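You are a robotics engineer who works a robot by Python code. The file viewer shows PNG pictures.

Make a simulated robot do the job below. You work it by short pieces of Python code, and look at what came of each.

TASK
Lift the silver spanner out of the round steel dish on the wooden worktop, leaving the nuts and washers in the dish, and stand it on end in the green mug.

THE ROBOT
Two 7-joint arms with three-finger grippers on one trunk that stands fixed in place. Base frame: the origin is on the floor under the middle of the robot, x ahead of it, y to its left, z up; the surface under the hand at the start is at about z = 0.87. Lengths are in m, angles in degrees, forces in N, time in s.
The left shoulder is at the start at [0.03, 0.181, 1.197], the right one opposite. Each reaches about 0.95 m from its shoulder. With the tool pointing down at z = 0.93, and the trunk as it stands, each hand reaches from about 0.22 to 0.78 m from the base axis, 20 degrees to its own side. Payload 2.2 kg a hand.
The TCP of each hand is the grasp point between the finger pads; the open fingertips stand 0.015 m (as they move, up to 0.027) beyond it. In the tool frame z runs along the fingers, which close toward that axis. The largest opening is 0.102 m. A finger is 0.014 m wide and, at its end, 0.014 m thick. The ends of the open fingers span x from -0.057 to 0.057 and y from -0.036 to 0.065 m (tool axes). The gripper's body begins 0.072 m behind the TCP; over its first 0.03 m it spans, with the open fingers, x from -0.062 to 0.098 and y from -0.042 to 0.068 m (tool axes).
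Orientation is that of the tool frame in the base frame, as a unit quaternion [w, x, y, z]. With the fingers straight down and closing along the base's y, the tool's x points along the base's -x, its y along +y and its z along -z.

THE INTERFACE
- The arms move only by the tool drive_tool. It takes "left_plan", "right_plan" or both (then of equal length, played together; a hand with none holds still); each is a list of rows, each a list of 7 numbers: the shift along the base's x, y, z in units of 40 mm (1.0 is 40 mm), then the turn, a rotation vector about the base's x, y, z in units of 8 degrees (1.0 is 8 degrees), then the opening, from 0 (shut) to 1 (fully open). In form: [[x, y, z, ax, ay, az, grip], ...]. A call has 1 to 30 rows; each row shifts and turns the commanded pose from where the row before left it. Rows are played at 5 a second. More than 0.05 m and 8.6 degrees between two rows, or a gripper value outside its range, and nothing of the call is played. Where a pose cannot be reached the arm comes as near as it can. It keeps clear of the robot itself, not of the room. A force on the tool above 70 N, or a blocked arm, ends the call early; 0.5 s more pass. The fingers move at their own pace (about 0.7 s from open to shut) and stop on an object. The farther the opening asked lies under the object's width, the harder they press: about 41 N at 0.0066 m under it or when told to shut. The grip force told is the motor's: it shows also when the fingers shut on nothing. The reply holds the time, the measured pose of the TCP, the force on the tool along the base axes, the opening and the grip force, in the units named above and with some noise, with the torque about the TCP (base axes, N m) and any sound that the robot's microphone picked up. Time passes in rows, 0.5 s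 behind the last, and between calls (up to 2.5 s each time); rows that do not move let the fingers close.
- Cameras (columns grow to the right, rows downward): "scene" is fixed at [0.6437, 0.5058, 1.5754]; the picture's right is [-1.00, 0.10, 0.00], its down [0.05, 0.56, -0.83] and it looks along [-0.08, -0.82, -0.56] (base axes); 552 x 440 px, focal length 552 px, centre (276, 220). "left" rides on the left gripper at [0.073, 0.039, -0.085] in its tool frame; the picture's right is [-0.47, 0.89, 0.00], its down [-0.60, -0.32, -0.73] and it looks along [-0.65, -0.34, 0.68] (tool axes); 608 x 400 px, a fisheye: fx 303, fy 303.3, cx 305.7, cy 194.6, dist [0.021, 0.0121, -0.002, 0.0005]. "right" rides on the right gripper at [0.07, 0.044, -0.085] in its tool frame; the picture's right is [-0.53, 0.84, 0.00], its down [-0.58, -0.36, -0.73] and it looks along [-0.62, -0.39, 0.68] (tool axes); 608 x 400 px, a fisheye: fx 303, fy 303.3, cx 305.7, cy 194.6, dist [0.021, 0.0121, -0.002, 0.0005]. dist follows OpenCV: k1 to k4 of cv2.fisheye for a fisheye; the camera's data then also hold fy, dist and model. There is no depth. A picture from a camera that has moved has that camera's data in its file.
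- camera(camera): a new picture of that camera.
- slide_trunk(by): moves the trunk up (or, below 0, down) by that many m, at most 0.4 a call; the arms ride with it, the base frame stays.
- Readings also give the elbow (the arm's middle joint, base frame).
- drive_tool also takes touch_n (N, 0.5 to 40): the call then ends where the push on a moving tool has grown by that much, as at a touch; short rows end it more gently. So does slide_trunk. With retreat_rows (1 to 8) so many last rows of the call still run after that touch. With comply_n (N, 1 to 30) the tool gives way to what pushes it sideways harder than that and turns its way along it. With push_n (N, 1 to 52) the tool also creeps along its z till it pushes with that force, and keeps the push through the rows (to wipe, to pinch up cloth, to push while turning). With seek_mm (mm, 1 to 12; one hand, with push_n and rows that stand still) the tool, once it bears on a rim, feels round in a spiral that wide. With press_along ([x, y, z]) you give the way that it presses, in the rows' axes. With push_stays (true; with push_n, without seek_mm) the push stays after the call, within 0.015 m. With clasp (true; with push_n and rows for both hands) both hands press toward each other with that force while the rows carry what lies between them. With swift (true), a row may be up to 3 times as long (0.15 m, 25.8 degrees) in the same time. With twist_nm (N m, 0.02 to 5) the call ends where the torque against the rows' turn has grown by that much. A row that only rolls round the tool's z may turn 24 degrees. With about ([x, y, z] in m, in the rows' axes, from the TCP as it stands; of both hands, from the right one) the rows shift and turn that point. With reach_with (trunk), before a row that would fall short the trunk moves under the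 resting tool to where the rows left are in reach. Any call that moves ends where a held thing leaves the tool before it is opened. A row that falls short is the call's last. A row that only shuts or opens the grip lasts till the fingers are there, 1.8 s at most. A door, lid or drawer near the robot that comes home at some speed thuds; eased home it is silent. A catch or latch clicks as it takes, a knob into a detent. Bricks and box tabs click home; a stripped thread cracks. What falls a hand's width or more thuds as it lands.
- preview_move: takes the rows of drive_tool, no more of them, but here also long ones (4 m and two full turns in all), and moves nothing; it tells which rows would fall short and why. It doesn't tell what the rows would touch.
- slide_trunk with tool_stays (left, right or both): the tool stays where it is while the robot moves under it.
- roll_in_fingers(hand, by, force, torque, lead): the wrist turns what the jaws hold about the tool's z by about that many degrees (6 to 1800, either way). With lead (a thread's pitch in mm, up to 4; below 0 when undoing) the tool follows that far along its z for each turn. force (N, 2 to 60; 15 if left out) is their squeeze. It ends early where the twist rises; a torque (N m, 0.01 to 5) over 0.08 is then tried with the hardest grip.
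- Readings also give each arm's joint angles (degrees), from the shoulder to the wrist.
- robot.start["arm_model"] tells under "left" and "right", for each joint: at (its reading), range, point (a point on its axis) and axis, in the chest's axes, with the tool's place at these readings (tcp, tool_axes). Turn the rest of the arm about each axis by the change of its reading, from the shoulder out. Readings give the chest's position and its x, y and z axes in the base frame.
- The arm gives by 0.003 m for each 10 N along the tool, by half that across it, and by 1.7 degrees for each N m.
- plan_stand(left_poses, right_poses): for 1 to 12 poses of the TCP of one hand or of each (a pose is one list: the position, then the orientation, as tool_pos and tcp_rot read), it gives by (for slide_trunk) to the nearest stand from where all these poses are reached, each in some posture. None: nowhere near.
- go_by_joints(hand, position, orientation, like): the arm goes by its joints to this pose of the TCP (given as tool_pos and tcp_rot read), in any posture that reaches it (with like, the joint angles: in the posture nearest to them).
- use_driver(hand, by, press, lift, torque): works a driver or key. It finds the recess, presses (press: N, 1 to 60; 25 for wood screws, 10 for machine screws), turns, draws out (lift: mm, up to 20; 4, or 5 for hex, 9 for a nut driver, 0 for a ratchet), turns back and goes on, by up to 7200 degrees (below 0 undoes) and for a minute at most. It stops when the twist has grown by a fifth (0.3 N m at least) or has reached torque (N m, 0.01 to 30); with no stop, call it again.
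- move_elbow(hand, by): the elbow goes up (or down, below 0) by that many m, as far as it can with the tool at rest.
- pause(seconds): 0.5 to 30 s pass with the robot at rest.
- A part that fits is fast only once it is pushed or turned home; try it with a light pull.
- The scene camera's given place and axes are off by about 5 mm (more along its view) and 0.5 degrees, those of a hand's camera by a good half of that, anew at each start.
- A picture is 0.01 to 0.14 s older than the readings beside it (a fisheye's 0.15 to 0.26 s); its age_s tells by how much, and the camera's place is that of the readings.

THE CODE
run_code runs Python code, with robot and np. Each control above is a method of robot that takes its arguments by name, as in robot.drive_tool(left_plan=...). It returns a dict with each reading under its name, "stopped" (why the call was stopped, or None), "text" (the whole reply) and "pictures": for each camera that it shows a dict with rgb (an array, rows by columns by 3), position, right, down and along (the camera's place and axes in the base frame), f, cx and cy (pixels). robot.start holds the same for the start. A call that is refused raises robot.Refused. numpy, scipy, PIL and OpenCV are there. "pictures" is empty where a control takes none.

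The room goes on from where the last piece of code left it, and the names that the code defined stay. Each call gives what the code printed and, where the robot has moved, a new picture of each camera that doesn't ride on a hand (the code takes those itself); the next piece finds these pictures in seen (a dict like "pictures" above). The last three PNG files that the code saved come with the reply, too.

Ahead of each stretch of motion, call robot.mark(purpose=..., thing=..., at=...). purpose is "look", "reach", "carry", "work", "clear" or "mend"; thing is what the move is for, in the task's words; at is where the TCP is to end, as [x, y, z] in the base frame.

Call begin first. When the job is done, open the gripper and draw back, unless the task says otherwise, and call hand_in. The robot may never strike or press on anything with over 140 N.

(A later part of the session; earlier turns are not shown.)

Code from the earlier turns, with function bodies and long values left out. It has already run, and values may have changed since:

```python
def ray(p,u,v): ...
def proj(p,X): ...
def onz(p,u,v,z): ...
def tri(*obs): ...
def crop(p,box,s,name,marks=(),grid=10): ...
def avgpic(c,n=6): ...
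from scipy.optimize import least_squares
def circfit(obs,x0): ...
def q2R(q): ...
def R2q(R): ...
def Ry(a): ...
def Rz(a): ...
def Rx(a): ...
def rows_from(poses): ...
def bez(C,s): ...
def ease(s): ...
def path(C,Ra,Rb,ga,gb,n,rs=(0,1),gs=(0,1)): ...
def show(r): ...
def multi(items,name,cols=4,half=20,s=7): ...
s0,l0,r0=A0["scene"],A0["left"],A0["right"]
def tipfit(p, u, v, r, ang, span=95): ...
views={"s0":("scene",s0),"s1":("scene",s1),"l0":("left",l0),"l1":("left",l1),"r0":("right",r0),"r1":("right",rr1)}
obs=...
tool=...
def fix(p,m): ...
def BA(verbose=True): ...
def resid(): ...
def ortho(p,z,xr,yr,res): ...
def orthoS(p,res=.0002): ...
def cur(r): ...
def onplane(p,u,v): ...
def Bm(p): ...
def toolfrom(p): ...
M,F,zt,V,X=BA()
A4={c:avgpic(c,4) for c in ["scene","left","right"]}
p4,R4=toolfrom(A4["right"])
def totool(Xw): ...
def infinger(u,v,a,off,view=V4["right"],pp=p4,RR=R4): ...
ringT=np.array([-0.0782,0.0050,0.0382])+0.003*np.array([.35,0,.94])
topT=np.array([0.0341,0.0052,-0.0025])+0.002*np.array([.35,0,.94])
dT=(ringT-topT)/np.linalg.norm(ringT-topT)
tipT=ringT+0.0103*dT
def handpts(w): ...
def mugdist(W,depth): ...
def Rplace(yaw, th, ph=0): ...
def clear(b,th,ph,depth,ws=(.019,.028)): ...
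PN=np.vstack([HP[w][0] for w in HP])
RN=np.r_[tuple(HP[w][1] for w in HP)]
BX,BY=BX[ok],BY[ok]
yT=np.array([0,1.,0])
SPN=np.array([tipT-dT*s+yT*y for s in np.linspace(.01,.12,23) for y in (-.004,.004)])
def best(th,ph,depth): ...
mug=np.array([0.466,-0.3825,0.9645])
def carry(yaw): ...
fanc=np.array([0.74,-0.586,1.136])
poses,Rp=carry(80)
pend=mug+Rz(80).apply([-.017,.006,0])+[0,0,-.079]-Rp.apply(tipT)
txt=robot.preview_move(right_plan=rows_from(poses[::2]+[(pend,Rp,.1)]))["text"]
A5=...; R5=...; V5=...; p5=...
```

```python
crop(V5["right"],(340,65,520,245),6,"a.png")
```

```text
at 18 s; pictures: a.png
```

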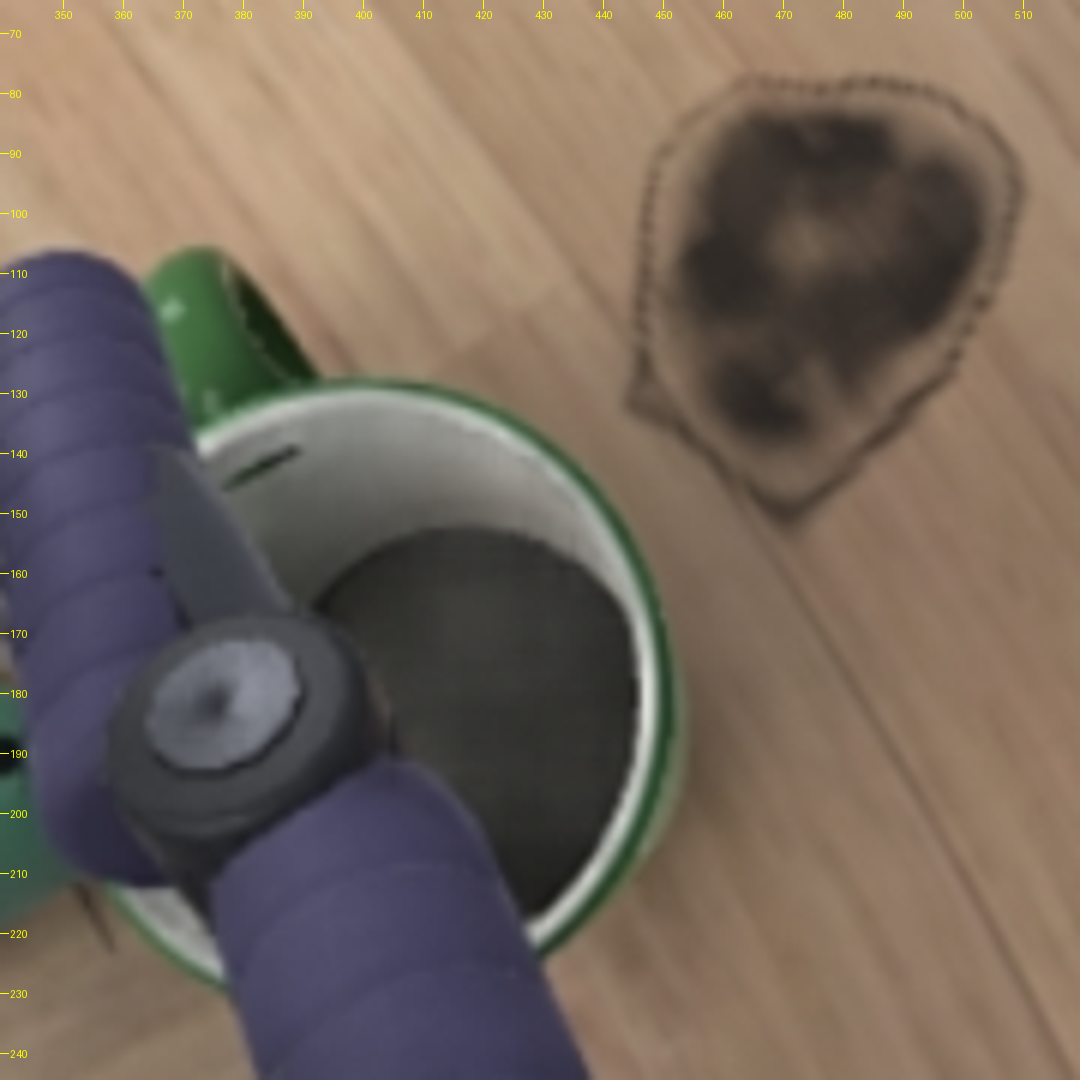

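```python
views["r5"]=("right",A5["right"]); views["s5"]=("scene",A5["scene"]); views["l5"]=("left",A5["left"])
obs["T_knot-"].append(("r5",444.5,132,1)); obs["T_knotc"].append(("r5",471,150.5,1)); obs["T_knotm"].append(("r5",474,105.5,1.5))
obs["ring5"]=[("s5",328.6,210,.7),("l5",18.9,97.4,.7),("r5",385,203,15)]
tool["R5"]=(p5,R5,1)
M,F,zt,V,X=BA()
outR=[(400,127.3),(415,129.3),(430,137),(441,148),(449,163),(452,180),(450.5,196),(444,211),(431,224),(376,230),(365,223),(358,215)]
inR=[(446,180),(444.5,193),(439,206),(428,218),(443.5,163),(400,131.7),(385,134.5)]
flM=[(392,165.5),(399,158),(408,153.5),(417,152.3),(426,153.2),(435,157),(441,162)]
for z in (.960,.964,.968):
    for nm,E in (("outer",outR),("inner",inR)):
        B=np.array([onz(V["r5"],*uv,z) for uv in E]); print(z,nm,least_squares(lambda x:np.hypot(B[:,0]-x[0],B[:,1]-x[1])-x[2],[.46,-.38,.04]).x)
    print("  scene centre",onz(V["s0"],323.4,225.2,z),"left",onz(V["l0"],34.6,89.6,z))
for z in (.872,.876,.88,.884,.888):
    B=np.array([onz(V["r5"],*uv,z) for uv in flM]); print(z,least_squares(lambda x:np.hypot(B[:,0]-x[0],B[:,1]-x[1])-x[2],[.46,-.38,.04]).x,B[[0,3,6],:2].tolist())
print("ring in tool",R5.inv().apply(X["ring5"]-p5),ringT)
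```

```text
rms 0.5102227216910276 max 1.9980650625893048
[[ 0.0045 -0.007  -0.0083  0.0017 -0.008  -0.0016]
 [-0.0024  0.004  -0.0041 -0.0005  0.0058  0.0013]
 [-0.0037  0.0033  0.0019  0.0014  0.0003  0.0012]]
[[0.058  0.0078]
 [0.0242 0.0203]] 0.8718073113060286
ring [ 0.8828 -0.0609  0.903 ]
throat [ 0.7399 -0.0595  0.9224]
jaw-y [ 0.7253 -0.0705  0.9229]
jaw+y [ 0.7217 -0.054   0.9248]
nutA [ 0.8291 -0.0823  0.8943]
nutB [ 0.7869 -0.0528  0.8956]
nutC [ 0.803  -0.0249  0.895 ]
nutD [ 0.8552 -0.0229  0.8945]
nutE [ 0.8737 -0.0503  0.8944]
washer [ 0.8293 -0.0209  0.8887]
13 [ 0.7639 -0.0584  0.9193]
txt0 [ 0.7948 -0.0594  0.9151]
txt1 [ 0.8368 -0.0607  0.9074]
T_knot+ [ 0.6008 -0.35    0.8718]
T_knot- [ 0.5207 -0.3495  0.8719]
T_knotc [ 0.5319 -0.3798  0.8718]
T_knotm [ 0.5612 -0.3437  0.8718]
T_back [ 0.9815 -0.7958  0.8718]
T_front [ 0.4042 -0.8005  0.8717]
cable [ 0.9676 -0.3691  0.8795]
ring5 [ 0.4555 -0.393   0.9935]
0.96 outer [ 0.4649 -0.3797  0.0416]
0.96 inner [ 0.4658 -0.379   0.0369]
  scene centre [ 0.4647 -0.3898  0.96  ] left [ 0.4656 -0.3868  0.96  ]
0.964 outer [ 0.4656 -0.3804  0.0409]
0.964 inner [ 0.4664 -0.3797  0.0363]
  scene centre [ 0.4658 -0.384   0.964 ] left [ 0.4665 -0.3818  0.964 ]
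0.968 outer [ 0.4662 -0.3811  0.0402]
0.968 inner [ 0.4671 -0.3804  0.0356]
  scene centre [ 0.4669 -0.3783  0.968 ] left [ 0.4674 -0.3769  0.968 ]
0.872 [ 0.4658 -0.3796  0.0346] [[0.4538302530708375, -0.3473724852077966], [0.4840163329735165, -0.3505152467051818], [0.49973893270716874, -0.3727703625824644]]
0.876 [ 0.4663 -0.3801  0.0341] [[0.45445433636843835, -0.34827780090561505], [0.48425817501295987, -0.3513807661421832], [0.4997816821077841, -0.37335406922625786]]
0.88 [ 0.4668 -0.3806  0.0337] [[0.4550784196660391, -0.34918311660343343], [0.4845000170524032, -0.35224628557918464], [0.49982443150839945, -0.3739377758700513]]
0.884 [ 0.4672 -0.3811  0.0333] [[0.45570250296363995, -0.3500884323012518], [0.4847418590918466, -0.353111805016186], [0.49986718090901483, -0.37452148251384476]]
0.888 [ 0.4677 -0.3816  0.0328] [[0.45632658626124073, -0.3509937479990702], [0.4849837011312899, -0.3539773244531874], [0.49990993030963016, -0.37510518915763824]]
ring in tool [-0.0824  0.0048  0.0429] [-0.0772  0.005   0.041 ]
at 18 s; pictures: none, as the robot has not moved
```

```python
tips=[p5+R5.apply([.0174*np.cos(np.radians(a)),.0174*np.sin(np.radians(a)),.021]) for a in (-30,90,210)]
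crop(V["s5"],(300,150,355,240),11,"a.png",tips+[p5+R5.apply(ringT)])
tips4=[p4+R4.apply([.0174*np.cos(np.radians(a)),.0174*np.sin(np.radians(a)),.021]) for a in (-30,90,210)]
crop(fix(A4["scene"],M[0]),(70,360,195,420),9,"b.png",tips4+[p4+R4.apply(ringT)])
crop(V["l5"],(0,65,60,145),11,"c.png",tips+[p5+R5.apply(ringT)])
def best(th,ph,depth):
    R=Rplace(0,th,ph); W=R.apply(PN-tipT); m=W[:,2]<depth+.03; W=W[m]
    r=np.hypot(W[:,0]+BX[:,None],W[:,1]+BY[:,None]); c=(np.hypot(r-.0378,np.maximum(W[:,2]-(depth-.0022),0))-.0022-RN[m]).min(1)
    W=R.apply(SPN-tipT); W=W[W[:,2]<depth+.002]; c2=(.0356-.0025-np.hypot(W[:,0]+BX[:,None],W[:,1]+BY[:,None])).min(1)
    i=np.minimum(c,c2).argmax()
    return c[i],c2[i],BX[i],BY[i]
for depth in (.080,.084,.088):
    print("depth",depth)
    for th in (10,15,20,24):
        print(th," | ".join(f"{ph}: %.1f/%.0f (%d,%d)"%tuple(np.round(np.array(best(th,ph,depth))*1000,1)) for ph in (0,5,10,15)))
```

```text
depth 0.08
10 0: 3.1/15 (-16,-7) | 5: 4.0/18 (-16,0) | 10: 4.4/16 (-16,7) | 15: 3.5/13 (-15,14)
15 0: 4.2/12 (-22,-5) | 5: 5.2/13 (-22,2) | 10: 4.7/13 (-19,10) | 15: 0.2/13 (-15,14)
20 0: 4.6/11 (-24,3) | 5: 5.0/12 (-21,8) | 10: 0.7/13 (-19,10) | 15: -2.8/-3 (-14,-6)
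24 0: 2.2/12 (-25,0) | 5: 0.9/13 (-21,8) | 10: -2.8/-3 (-17,-12) | 15: -2.9/-3 (-20,-7)
depth 0.084
10 0: -0.2/14 (-16,-9) | 5: 0.7/18 (-14,5) | 10: 1.0/17 (-16,5) | 15: 0.8/14 (-16,12)
15 0: 1.0/14 (-21,-2) | 5: 1.9/12 (-23,-1) | 10: 1.8/12 (-22,6) | 15: -0.1/13 (-16,13)
20 0: 1.0/12 (-21,8) | 5: 1.1/16 (-16,8) | 10: 0.7/13 (-19,10) | 15: -3.9/-4 (-21,-8)
24 0: -0.3/10 (-17,9) | 5: -0.1/12 (-24,3) | 10: -3.0/12 (-21,8) | 15: -4.5/-4 (-20,-6)
depth 0.088
10 0: -3.1/18 (-14,-5) | 5: -2.3/19 (-13,6) | 10: -2.0/15 (-14,11) | 15: -2.3/13 (-15,14)
15 0: -2.0/12 (-22,-5) | 5: -1.1/12 (-23,-1) | 10: -1.1/12 (-23,4) | 15: -2.3/13 (-8,18)
20 0: -2.4/11 (-24,3) | 5: -1.7/14 (-16,3) | 10: -1.2/15 (-16,11) | 15: -4.0/9 (-16,13)
24 0: -2.7/7 (-15,6) | 5: -1.9/12 (-25,0) | 10: -3.6/10 (-22,6) | 15: -6.0/-5 (-22,-6)
at 18 s; pictures: a.png, b.png, c.png
```

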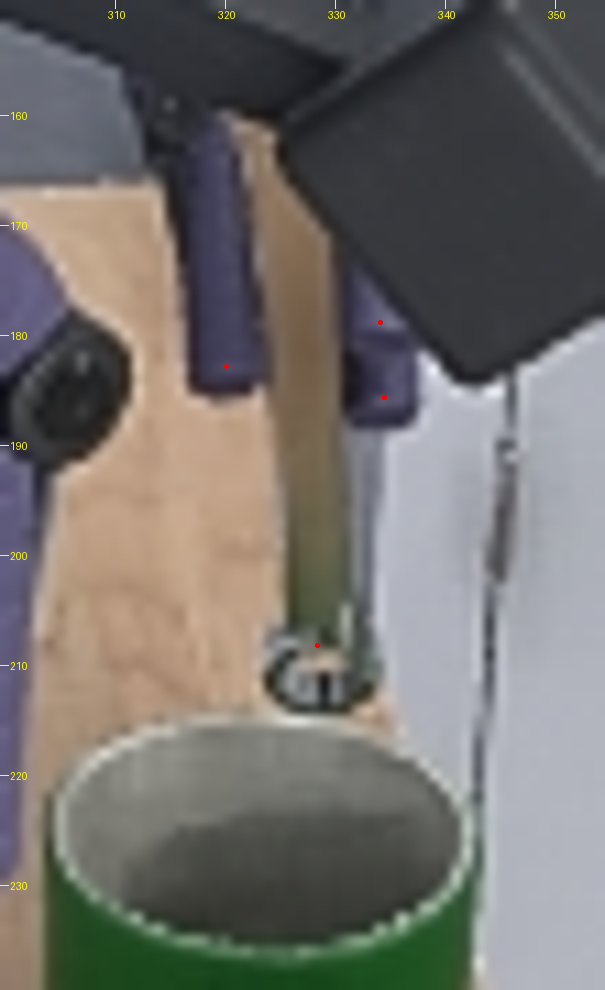

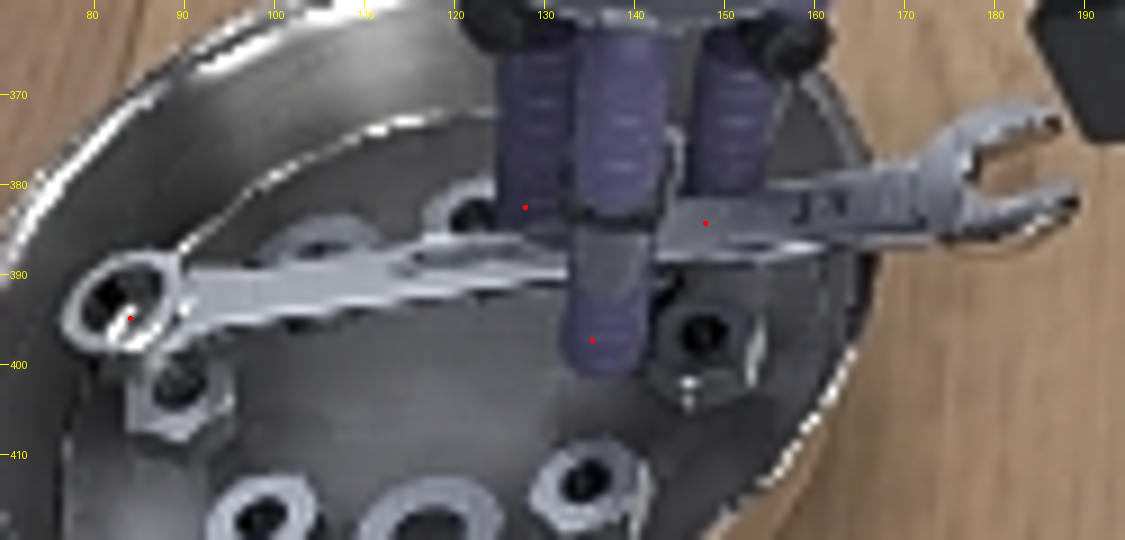

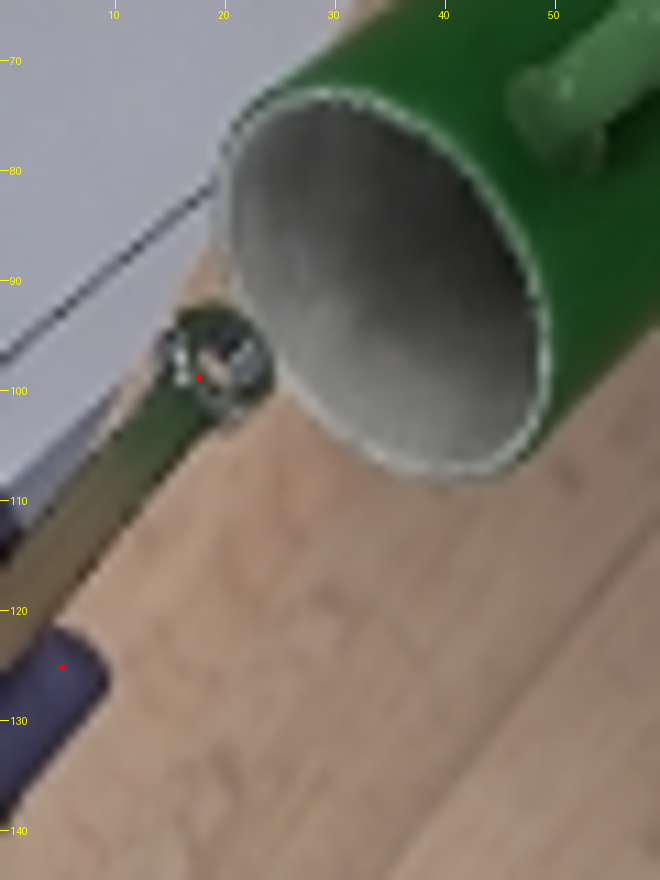

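```python
mug=np.array([0.4665,-0.3802,0.9665])
pend=mug+Rz(80).apply([-.020,.003,0])+[0,0,-.083]-Rp.apply(tipT); print(pend)
p6t=pend+[0,0,.016]
poses=path([p5,p6t+[0,0,.05],p6t],R5,Rp,.1,.1,8)
robot.mark(purpose="carry",thing="silver spanner",at=[float(x) for x in pend])
r6=robot.drive_tool(right_plan=rows_from(poses)); show(r6)
def look():
    A={c:avgpic(c,4) for c in ["scene","left","right"]}
    Vv={c:fix(A[c],M[i]) for i,c in enumerate(["scene","left","right"])}
    p,R=toolfrom(A["right"])
    mk=[mug+.038*np.array([np.cos(a),np.sin(a),0]) for a in np.linspace(0,2*np.pi,24)]
    crop(Vv["right"],(0,0,608,400),2,"a.png",mk+[mug+[.034*np.cos(a),.034*np.sin(a),-.088] for a in np.linspace(0,2*np.pi,24)],grid=50)
    crop(Vv["scene"],(280,150,370,285),6,"b.png")
    crop(Vv["left"],(0,40,90,150),7,"c.png")
    return A,Vv,p,R
A6,V6,p6,R6=look(); print(p6,p6t)
```

```text
[ 0.4657 -0.3862  0.9802]
stopped None
time_s 20.1
right_tool_pos [0.4636, -0.385, 0.9947]
right_tcp_rot [-0.323, 0.694, 0.554, 0.327]
right_force [0.0, -0.3, -1.0]
right_torque [0.0, -0.02, 0.0]
right_gripper_width 0.0188
right_grip_force 37.9
right_joint angles [43.5, 30.8, 20.0, 76.5, 29.4, 75.9, 44.7]
right_elbow [0.224, -0.4396, 1.3661]
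left_tool_pos [0.6318, 0.0946, 1.2841]
chest position [0.0052, -0.0026, 1.1956]
[ 0.4653 -0.3858  0.9948] [ 0.4657 -0.3862  0.9962]
at 20 s; pictures: scene, a.png, b.png, c.png
```

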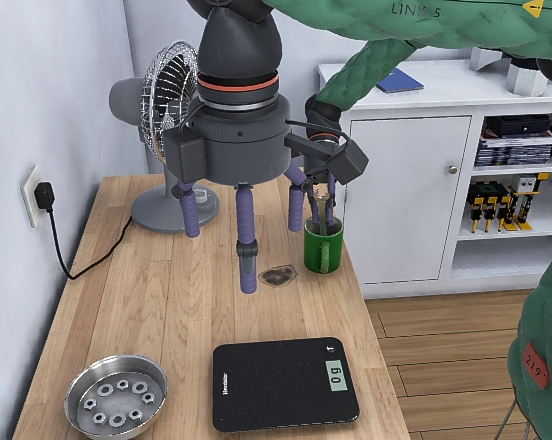

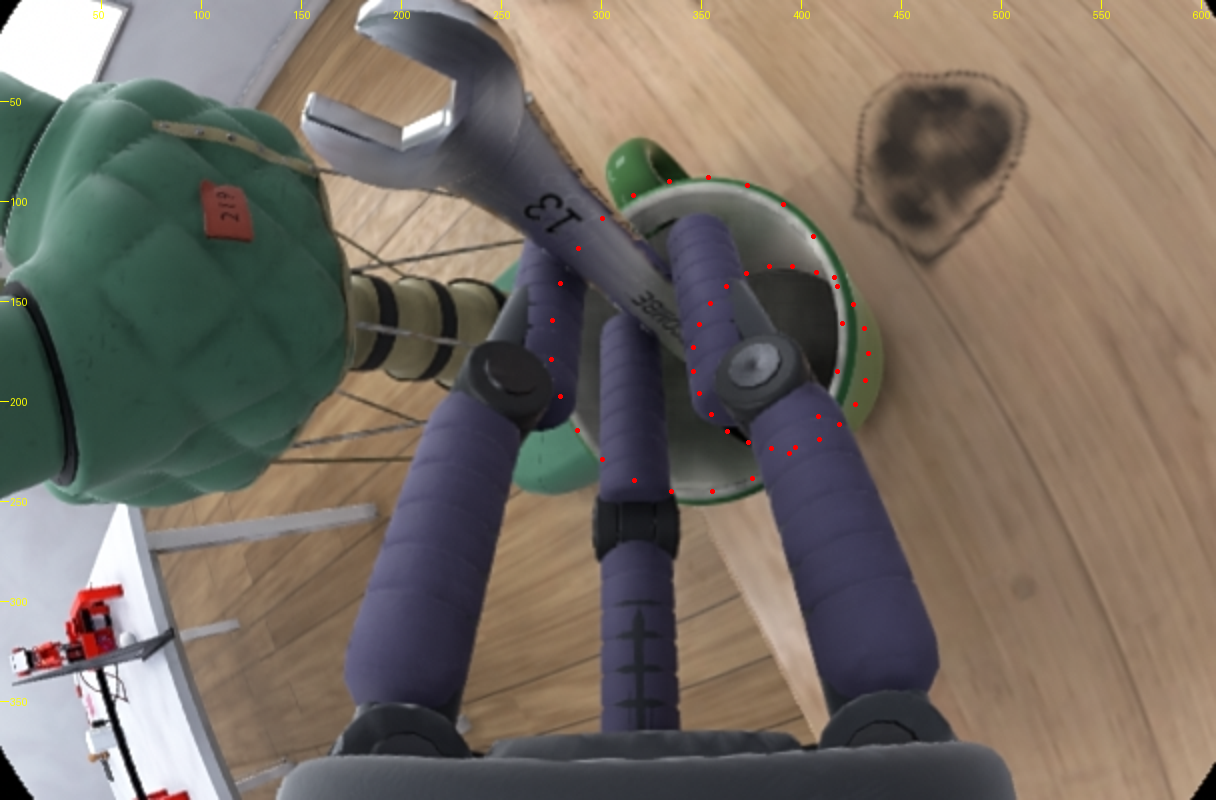

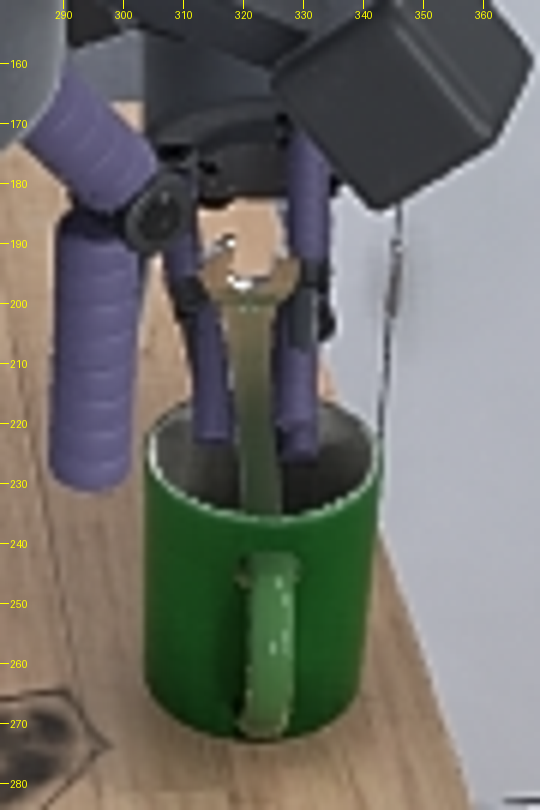

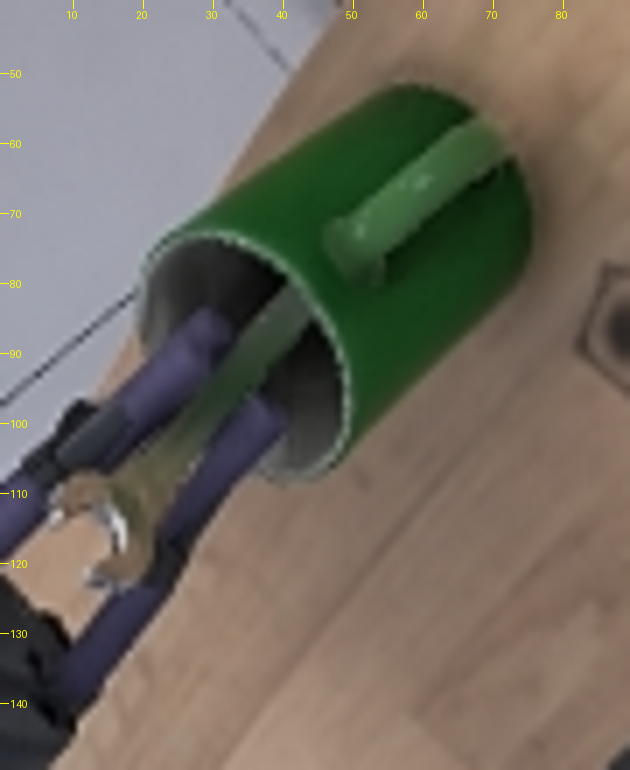

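```python
robot.mark(purpose="carry",thing="silver spanner",at=[float(x) for x in pend])
dz=[.002,.003,.003,.002,.002,.0015,.001,.001]
r7=robot.drive_tool(right_plan=[[0,0,-d/.04,0,0,0,.1] for d in dz],touch_n=2.5); print(r7["text"])
A7,V7,p7,R7=look(); print(p7,pend)
for w in (.019,.024,.026,.03):
    Pn,Rr=handpts(w); W=p7+R7.apply(Pn)-mug; c=np.hypot(np.hypot(W[:,0],W[:,1])-.0378,np.maximum(W[:,2]+.0022,0))-.0022-Rr; print(w,c.min(),Pn[c.argmin()])
```

```text
time_s: 22.2
left_tool_pos: [0.6318, 0.0945, 1.2841]
left_tcp_rot: [-0.001, 0.0, 1.0, 0.002]
left_force: [0.5, 0.7, -0.4]
left_torque: [-0.01, 0.01, -0.01]
left_gripper_width: 0.1001
left_grip_force: 0.1
left_joint angles: [-17.6, 44.8, -5.7, 54.4, -19.1, 92.6, 17.7]
left_elbow: [0.2984, 0.1894, 1.4665]
right_tool_pos: [0.4638, -0.3852, 0.98]
right_tcp_rot: [-0.323, 0.694, 0.554, 0.327]
right_force: [-0.5, -0.4, -0.8]
right_torque: [0.0, 0.01, 0.03]
right_gripper_width: 0.0188
right_grip_force: 37.9
right_joint angles: [43.8, 32.5, 20.3, 75.6, 29.4, 75.0, 44.0]
right_elbow: [0.2288, -0.4416, 1.3583]
right joints allow a turn about the tool's z of: [120.0, -220.0]
trunk travel left (down, up): [-0.281, 0.259]
chest position: [0.0052, -0.0026, 1.1955]
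chest axes: [[1.0, 0.0, -0.0035], [0.0, 1.0, 0.0016], [0.0035, -0.0016, 1.0]]
[ 0.4657 -0.3862  0.9796] [ 0.4657 -0.3862  0.9802]
0.019 0.0026950842379688377 [-0.0217 -0.0125 -0.026 ]
0.024 0.0017041568646544436 [-0.0238 -0.0138 -0.026 ]
0.026 0.0014043467825841545 [-0.0247 -0.0143 -0.026 ]
0.03 0.0009945845948665117 [-0.0264 -0.0153 -0.026 ]
at 22 s; pictures: scene, a.png, b.png, c.png
```

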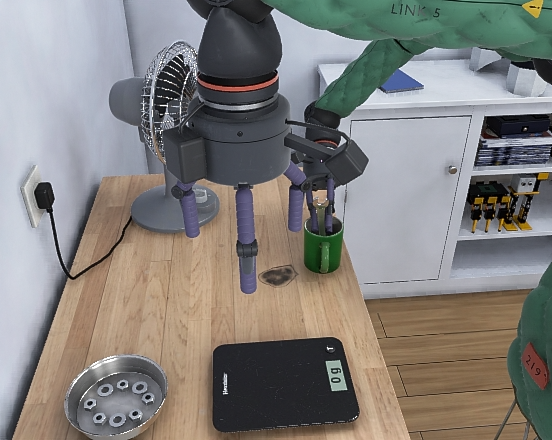

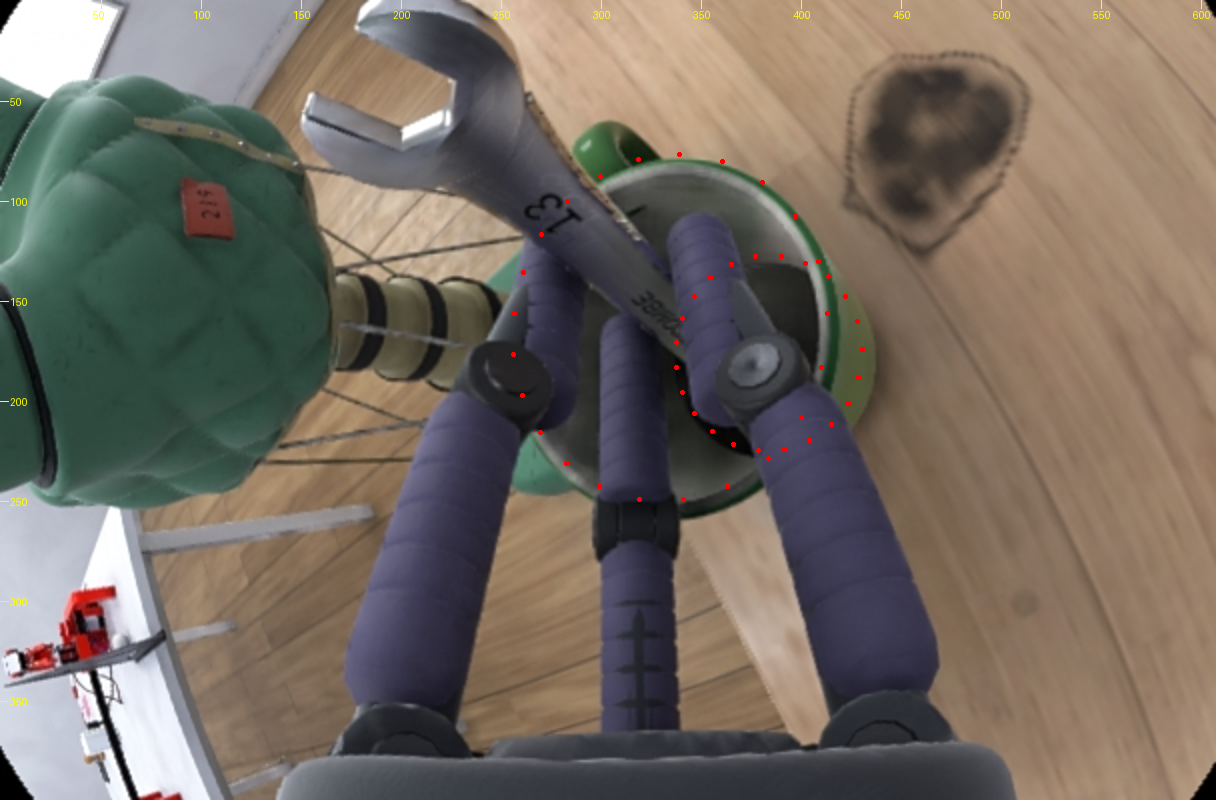

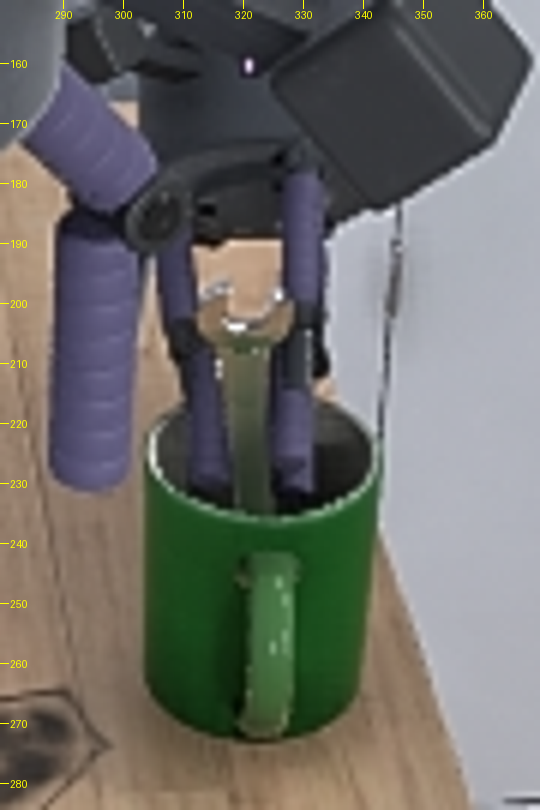

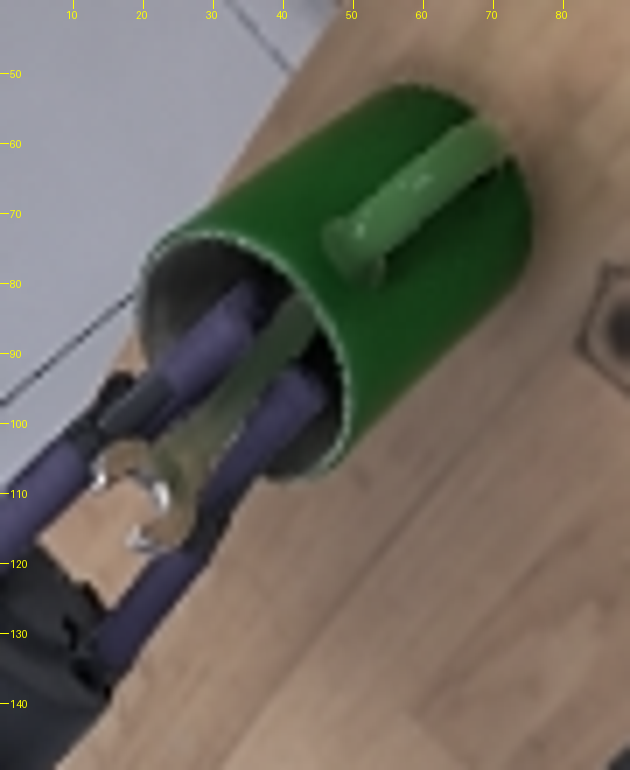

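```python
zt7=R7.apply([0,0,1]); pout=p7-0.09*zt7+[0,0,.06]
robot.mark(purpose="clear",thing="silver spanner",at=[float(x) for x in pout])
r8=robot.drive_tool(right_plan=[[0,0,0,0,0,0,g] for g in (.2,.26)]); print(r8["text"])
A8,V8,p8,R8=look()
```

```text
time_s: 23.3
left_tool_pos: [0.6318, 0.0942, 1.2841]
left_tcp_rot: [-0.001, 0.0, 1.0, 0.002]
left_force: [0.9, 0.4, 0.5]
left_mean force: [0.13, 0.13, 0.13]
left_torque: [-0.01, -0.02, 0.0]
left_gripper_width: 0.1001
left_grip_force: 0.1
left_joint angles: [-17.6, 44.9, -5.7, 54.4, -19.1, 92.6, 17.7]
left_elbow: [0.2984, 0.1894, 1.4665]
right_tool_pos: [0.466, -0.3857, 0.9797]
right_tcp_rot: [-0.322, 0.693, 0.555, 0.329]
right_force: [-0.7, -0.6, -0.5]
right_mean force: [0.26, 0.22, 0.21]
right_torque: [-0.01, -0.02, 0.02]
right_gripper_width: 0.0248
right_grip_force: 0.0
right_joint angles: [43.8, 32.5, 20.4, 75.5, 29.5, 74.9, 43.7]
right_elbow: [0.2287, -0.4433, 1.3556]
right joints allow a turn about the tool's z of: [120.0, -220.0]
trunk travel left (down, up): [-0.281, 0.259]
chest position: [0.0052, -0.0027, 1.1955]
chest axes: [[1.0, 0.0, -0.0035], [0.0, 1.0, 0.0017], [0.0035, -0.0017, 1.0]]
at 23 s; pictures: scene, a.png, b.png, c.png
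```

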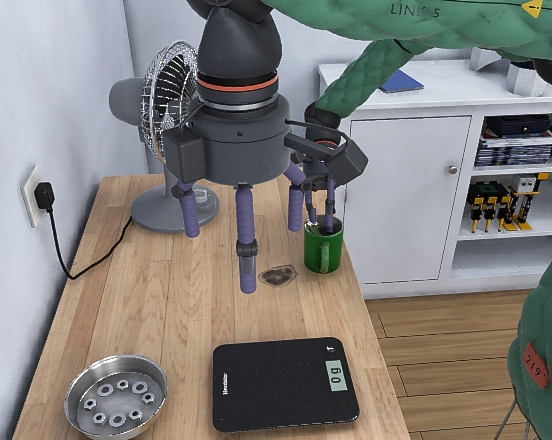

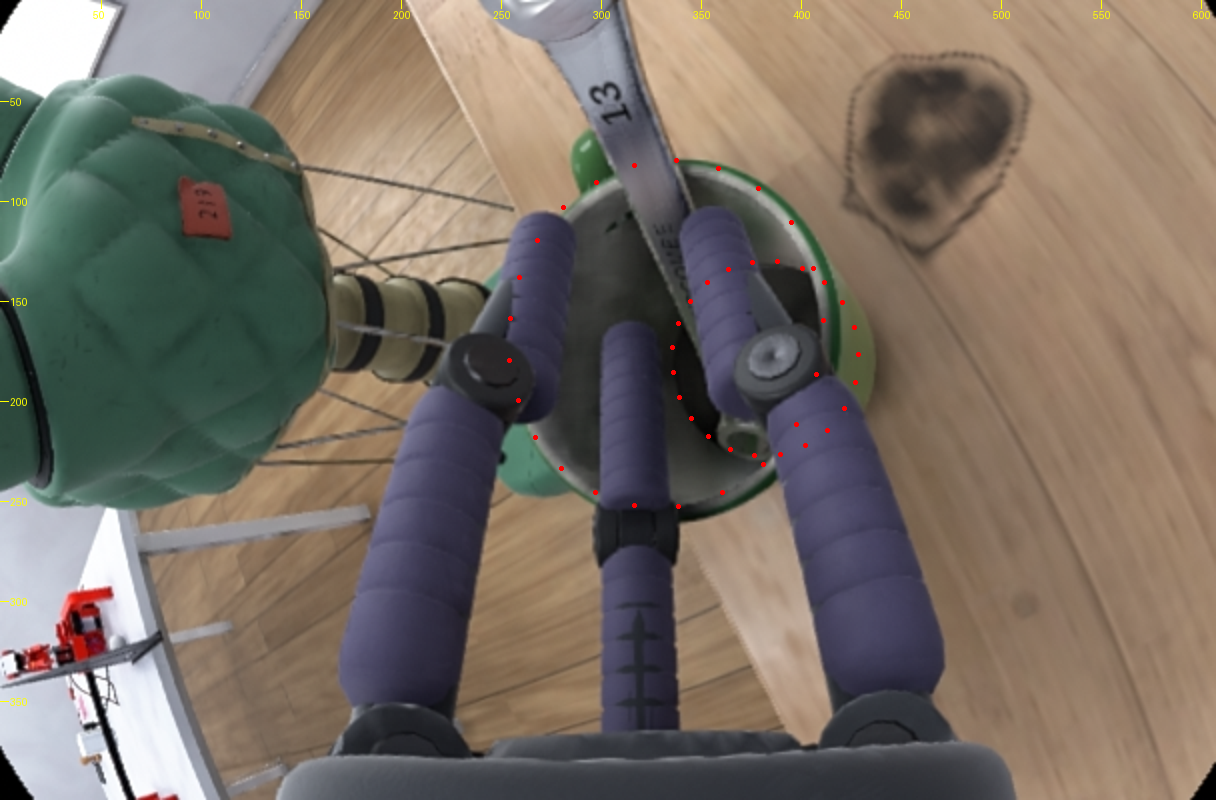

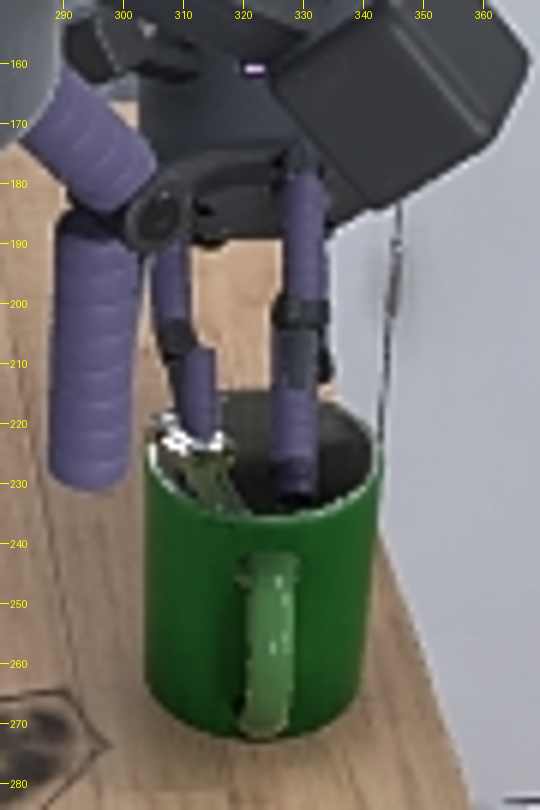

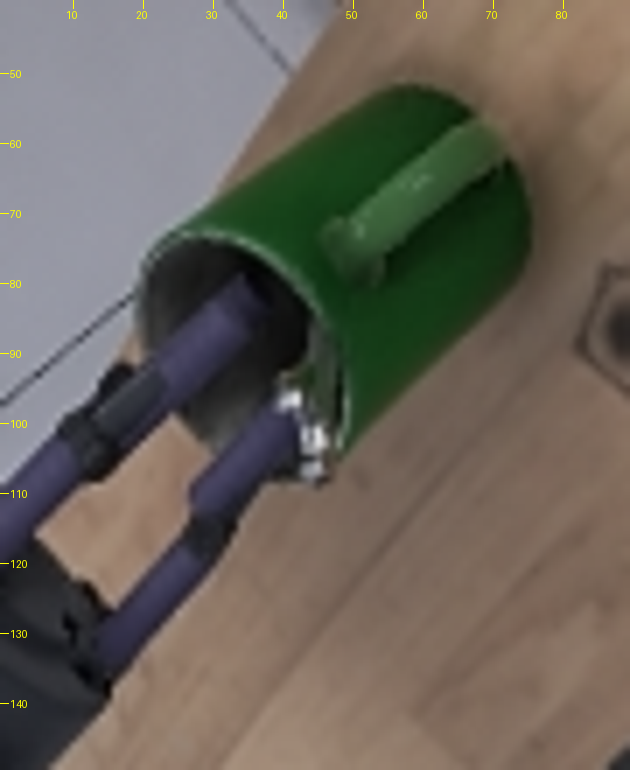

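```python
pout=p8-0.10*zt7+[0,0,.06]
poses=path([p8,p8-0.03*zt7+[0,0,.025],pout],R8,R8,.26,1.,12,gs=(.5,1))
rows=rows_from(poses); txt=robot.preview_move(right_plan=rows)["text"]; print(txt)
if txt.startswith("every row"):
    robot.mark(purpose="clear",thing="silver spanner",at=[float(x) for x in pout])
    r9=robot.drive_tool(right_plan=rows); print(r9["text"])
    A9,V9,p9,R9=look()
```

```text
every row is in reach
time_s: 26.2
left_tool_pos: [0.6318, 0.0945, 1.2841]
left_tcp_rot: [-0.001, 0.0, 1.0, 0.002]
left_force: [-0.4, 0.3, -0.1]
left_torque: [0.02, -0.03, -0.01]
left_gripper_width: 0.1001
left_grip_force: 0.1
left_joint angles: [-17.6, 44.9, -5.7, 54.4, -19.1, 92.6, 17.7]
left_elbow: [0.2984, 0.1894, 1.4665]
right_tool_pos: [0.4561, -0.4667, 1.0979]
right_tcp_rot: [-0.321, 0.695, 0.554, 0.328]
right_force: [-0.2, 0.0, -0.1]
right_torque: [0.01, 0.0, 0.02]
right_gripper_width: 0.0999
right_grip_force: 0.1
right_joint angles: [47.0, 29.9, 11.8, 68.2, 27.2, 92.3, 50.2]
right_elbow: [0.1985, -0.4445, 1.3927]
right joints allow a turn about the tool's z of: [120.0, -220.0]
trunk travel left (down, up): [-0.281, 0.259]
chest position: [0.005, -0.0028, 1.1956]
chest axes: [[1.0, 0.0, -0.0034], [0.0, 1.0, 0.0017], [0.0034, -0.0017, 1.0]]
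at 26 s; pictures: scene, a.png, b.png, c.png
```

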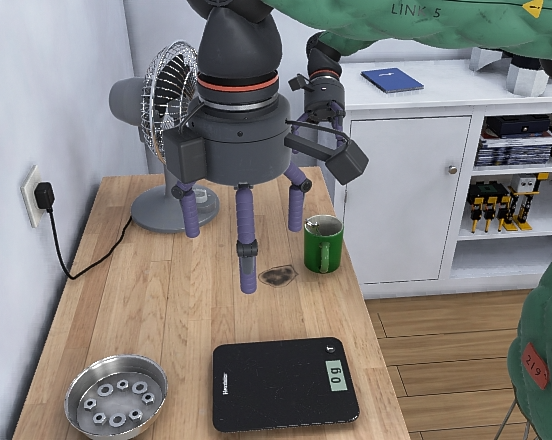

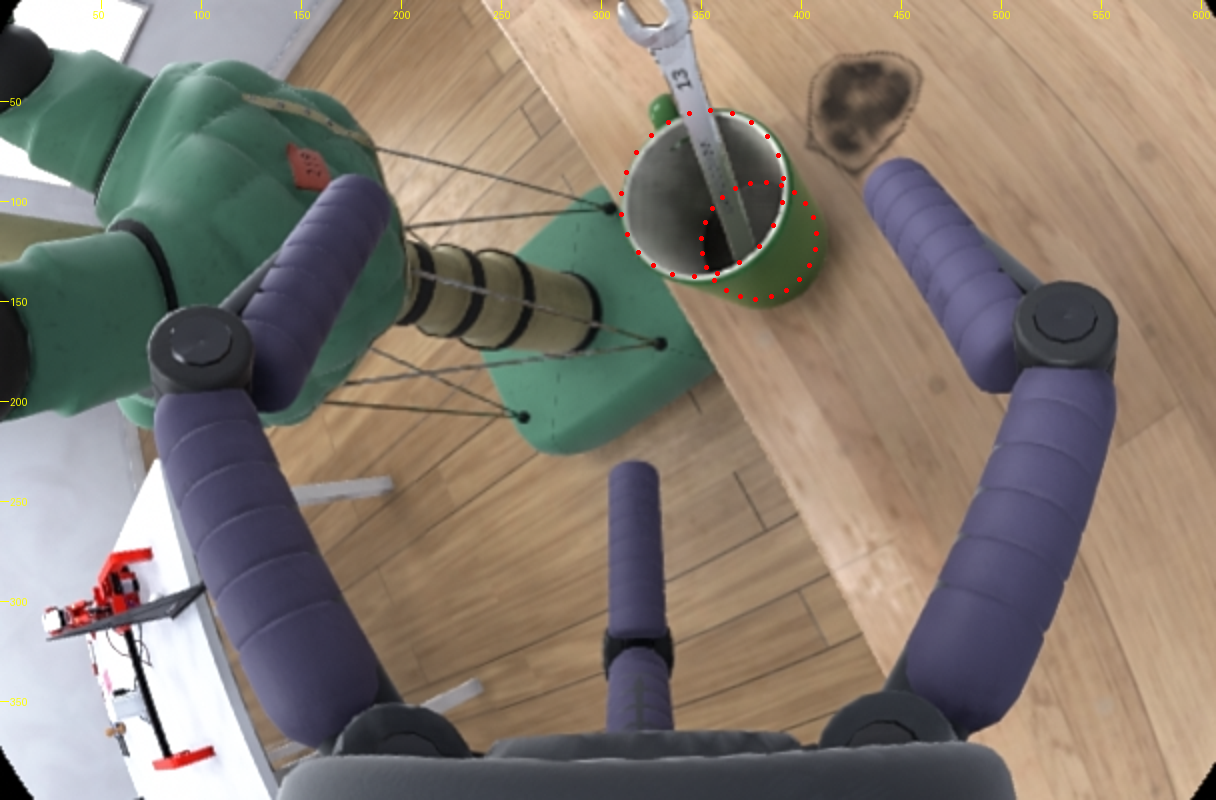

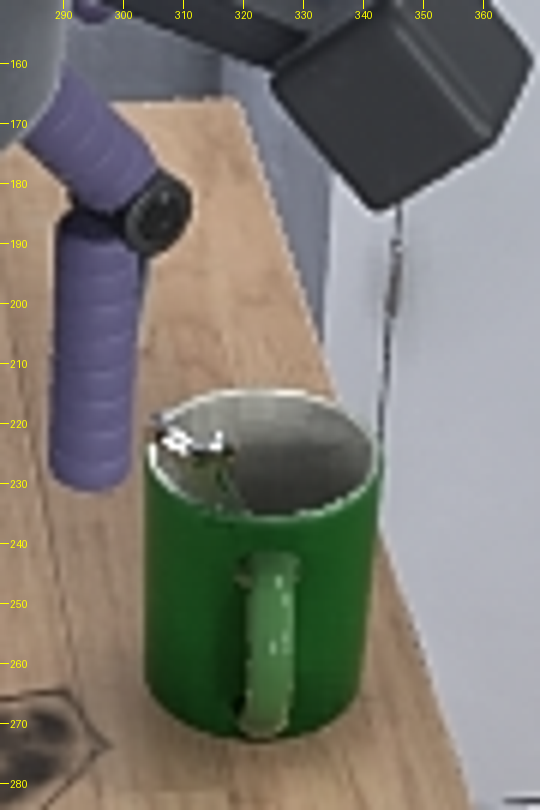

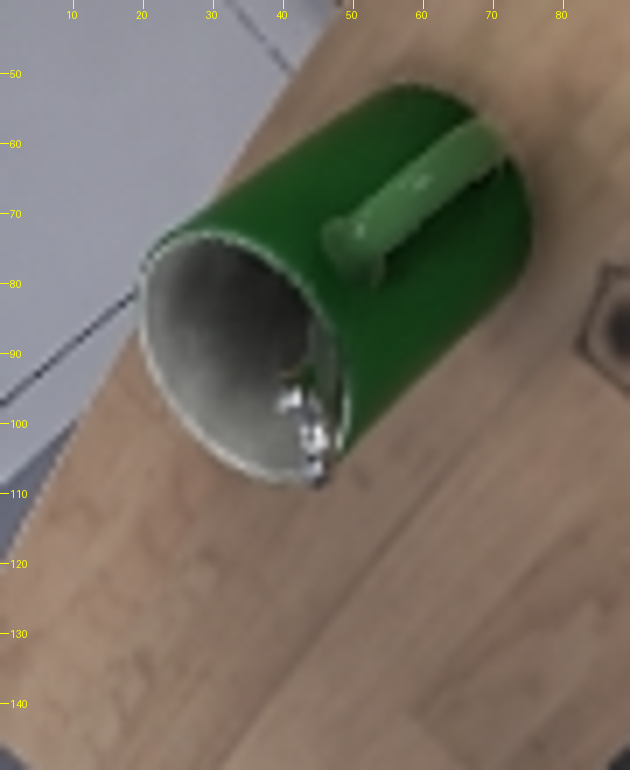

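```python
th=tri((V9["right"],329.5,12.5),(V9["scene"],311,224),(V9["left"],43.5,100)); n13=tri((V9["right"],340,39.5),(V8["right"],304.5,51.5))
rg=onz(V8["right"],371,218.5,.887); print(th,n13,rg)
d=th[0]-rg; print("length",np.linalg.norm(d),"lean",np.degrees(np.arccos(d[2]/np.linalg.norm(d))))
multi([(s0,116,390),(A9["scene"],116,390)],"a.png",cols=2,half=56,s=5)
crop(V9["right"],(285,0,445,165),5,"b.png",grid=20)
```

```text
(array([ 0.5001, -0.3304,  1.0059]), [0.0, 0.0004, 0.0004]) (array([ 0.4914, -0.3447,  0.987 ]), [0.0003, 0.0003]) [ 0.4489 -0.4016  0.887 ]
length 0.1477577512399237 lean 36.392936562276034
at 26 s; pictures: a.png, b.png
```

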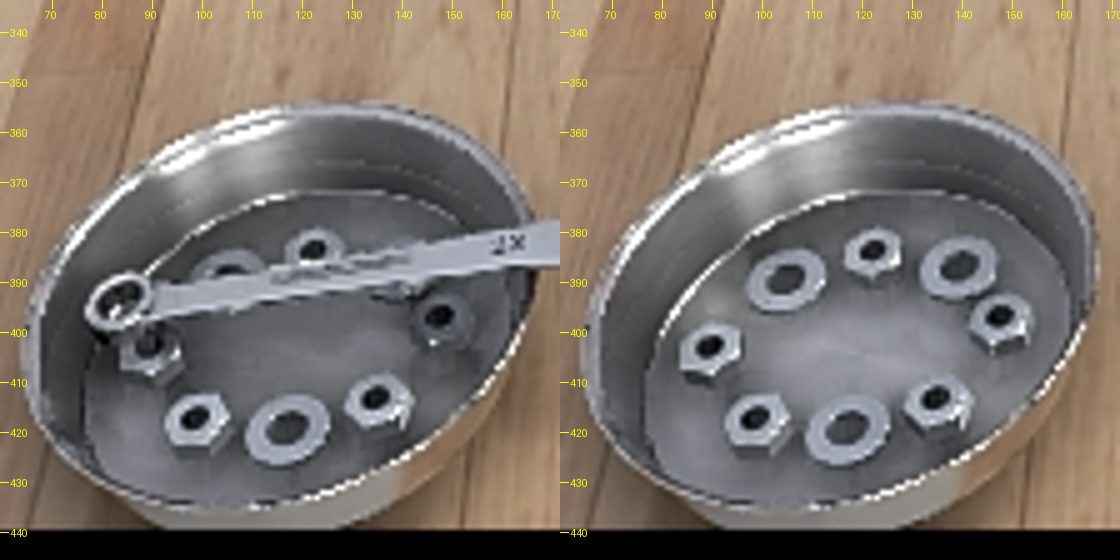

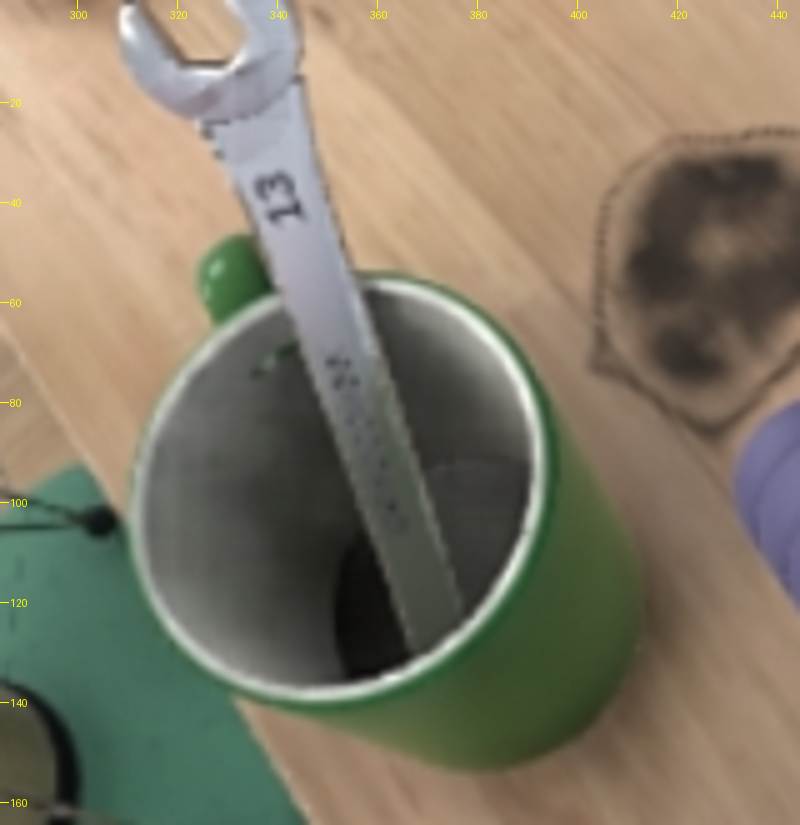

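Request:
hand_in()

```text
Handed in.
```

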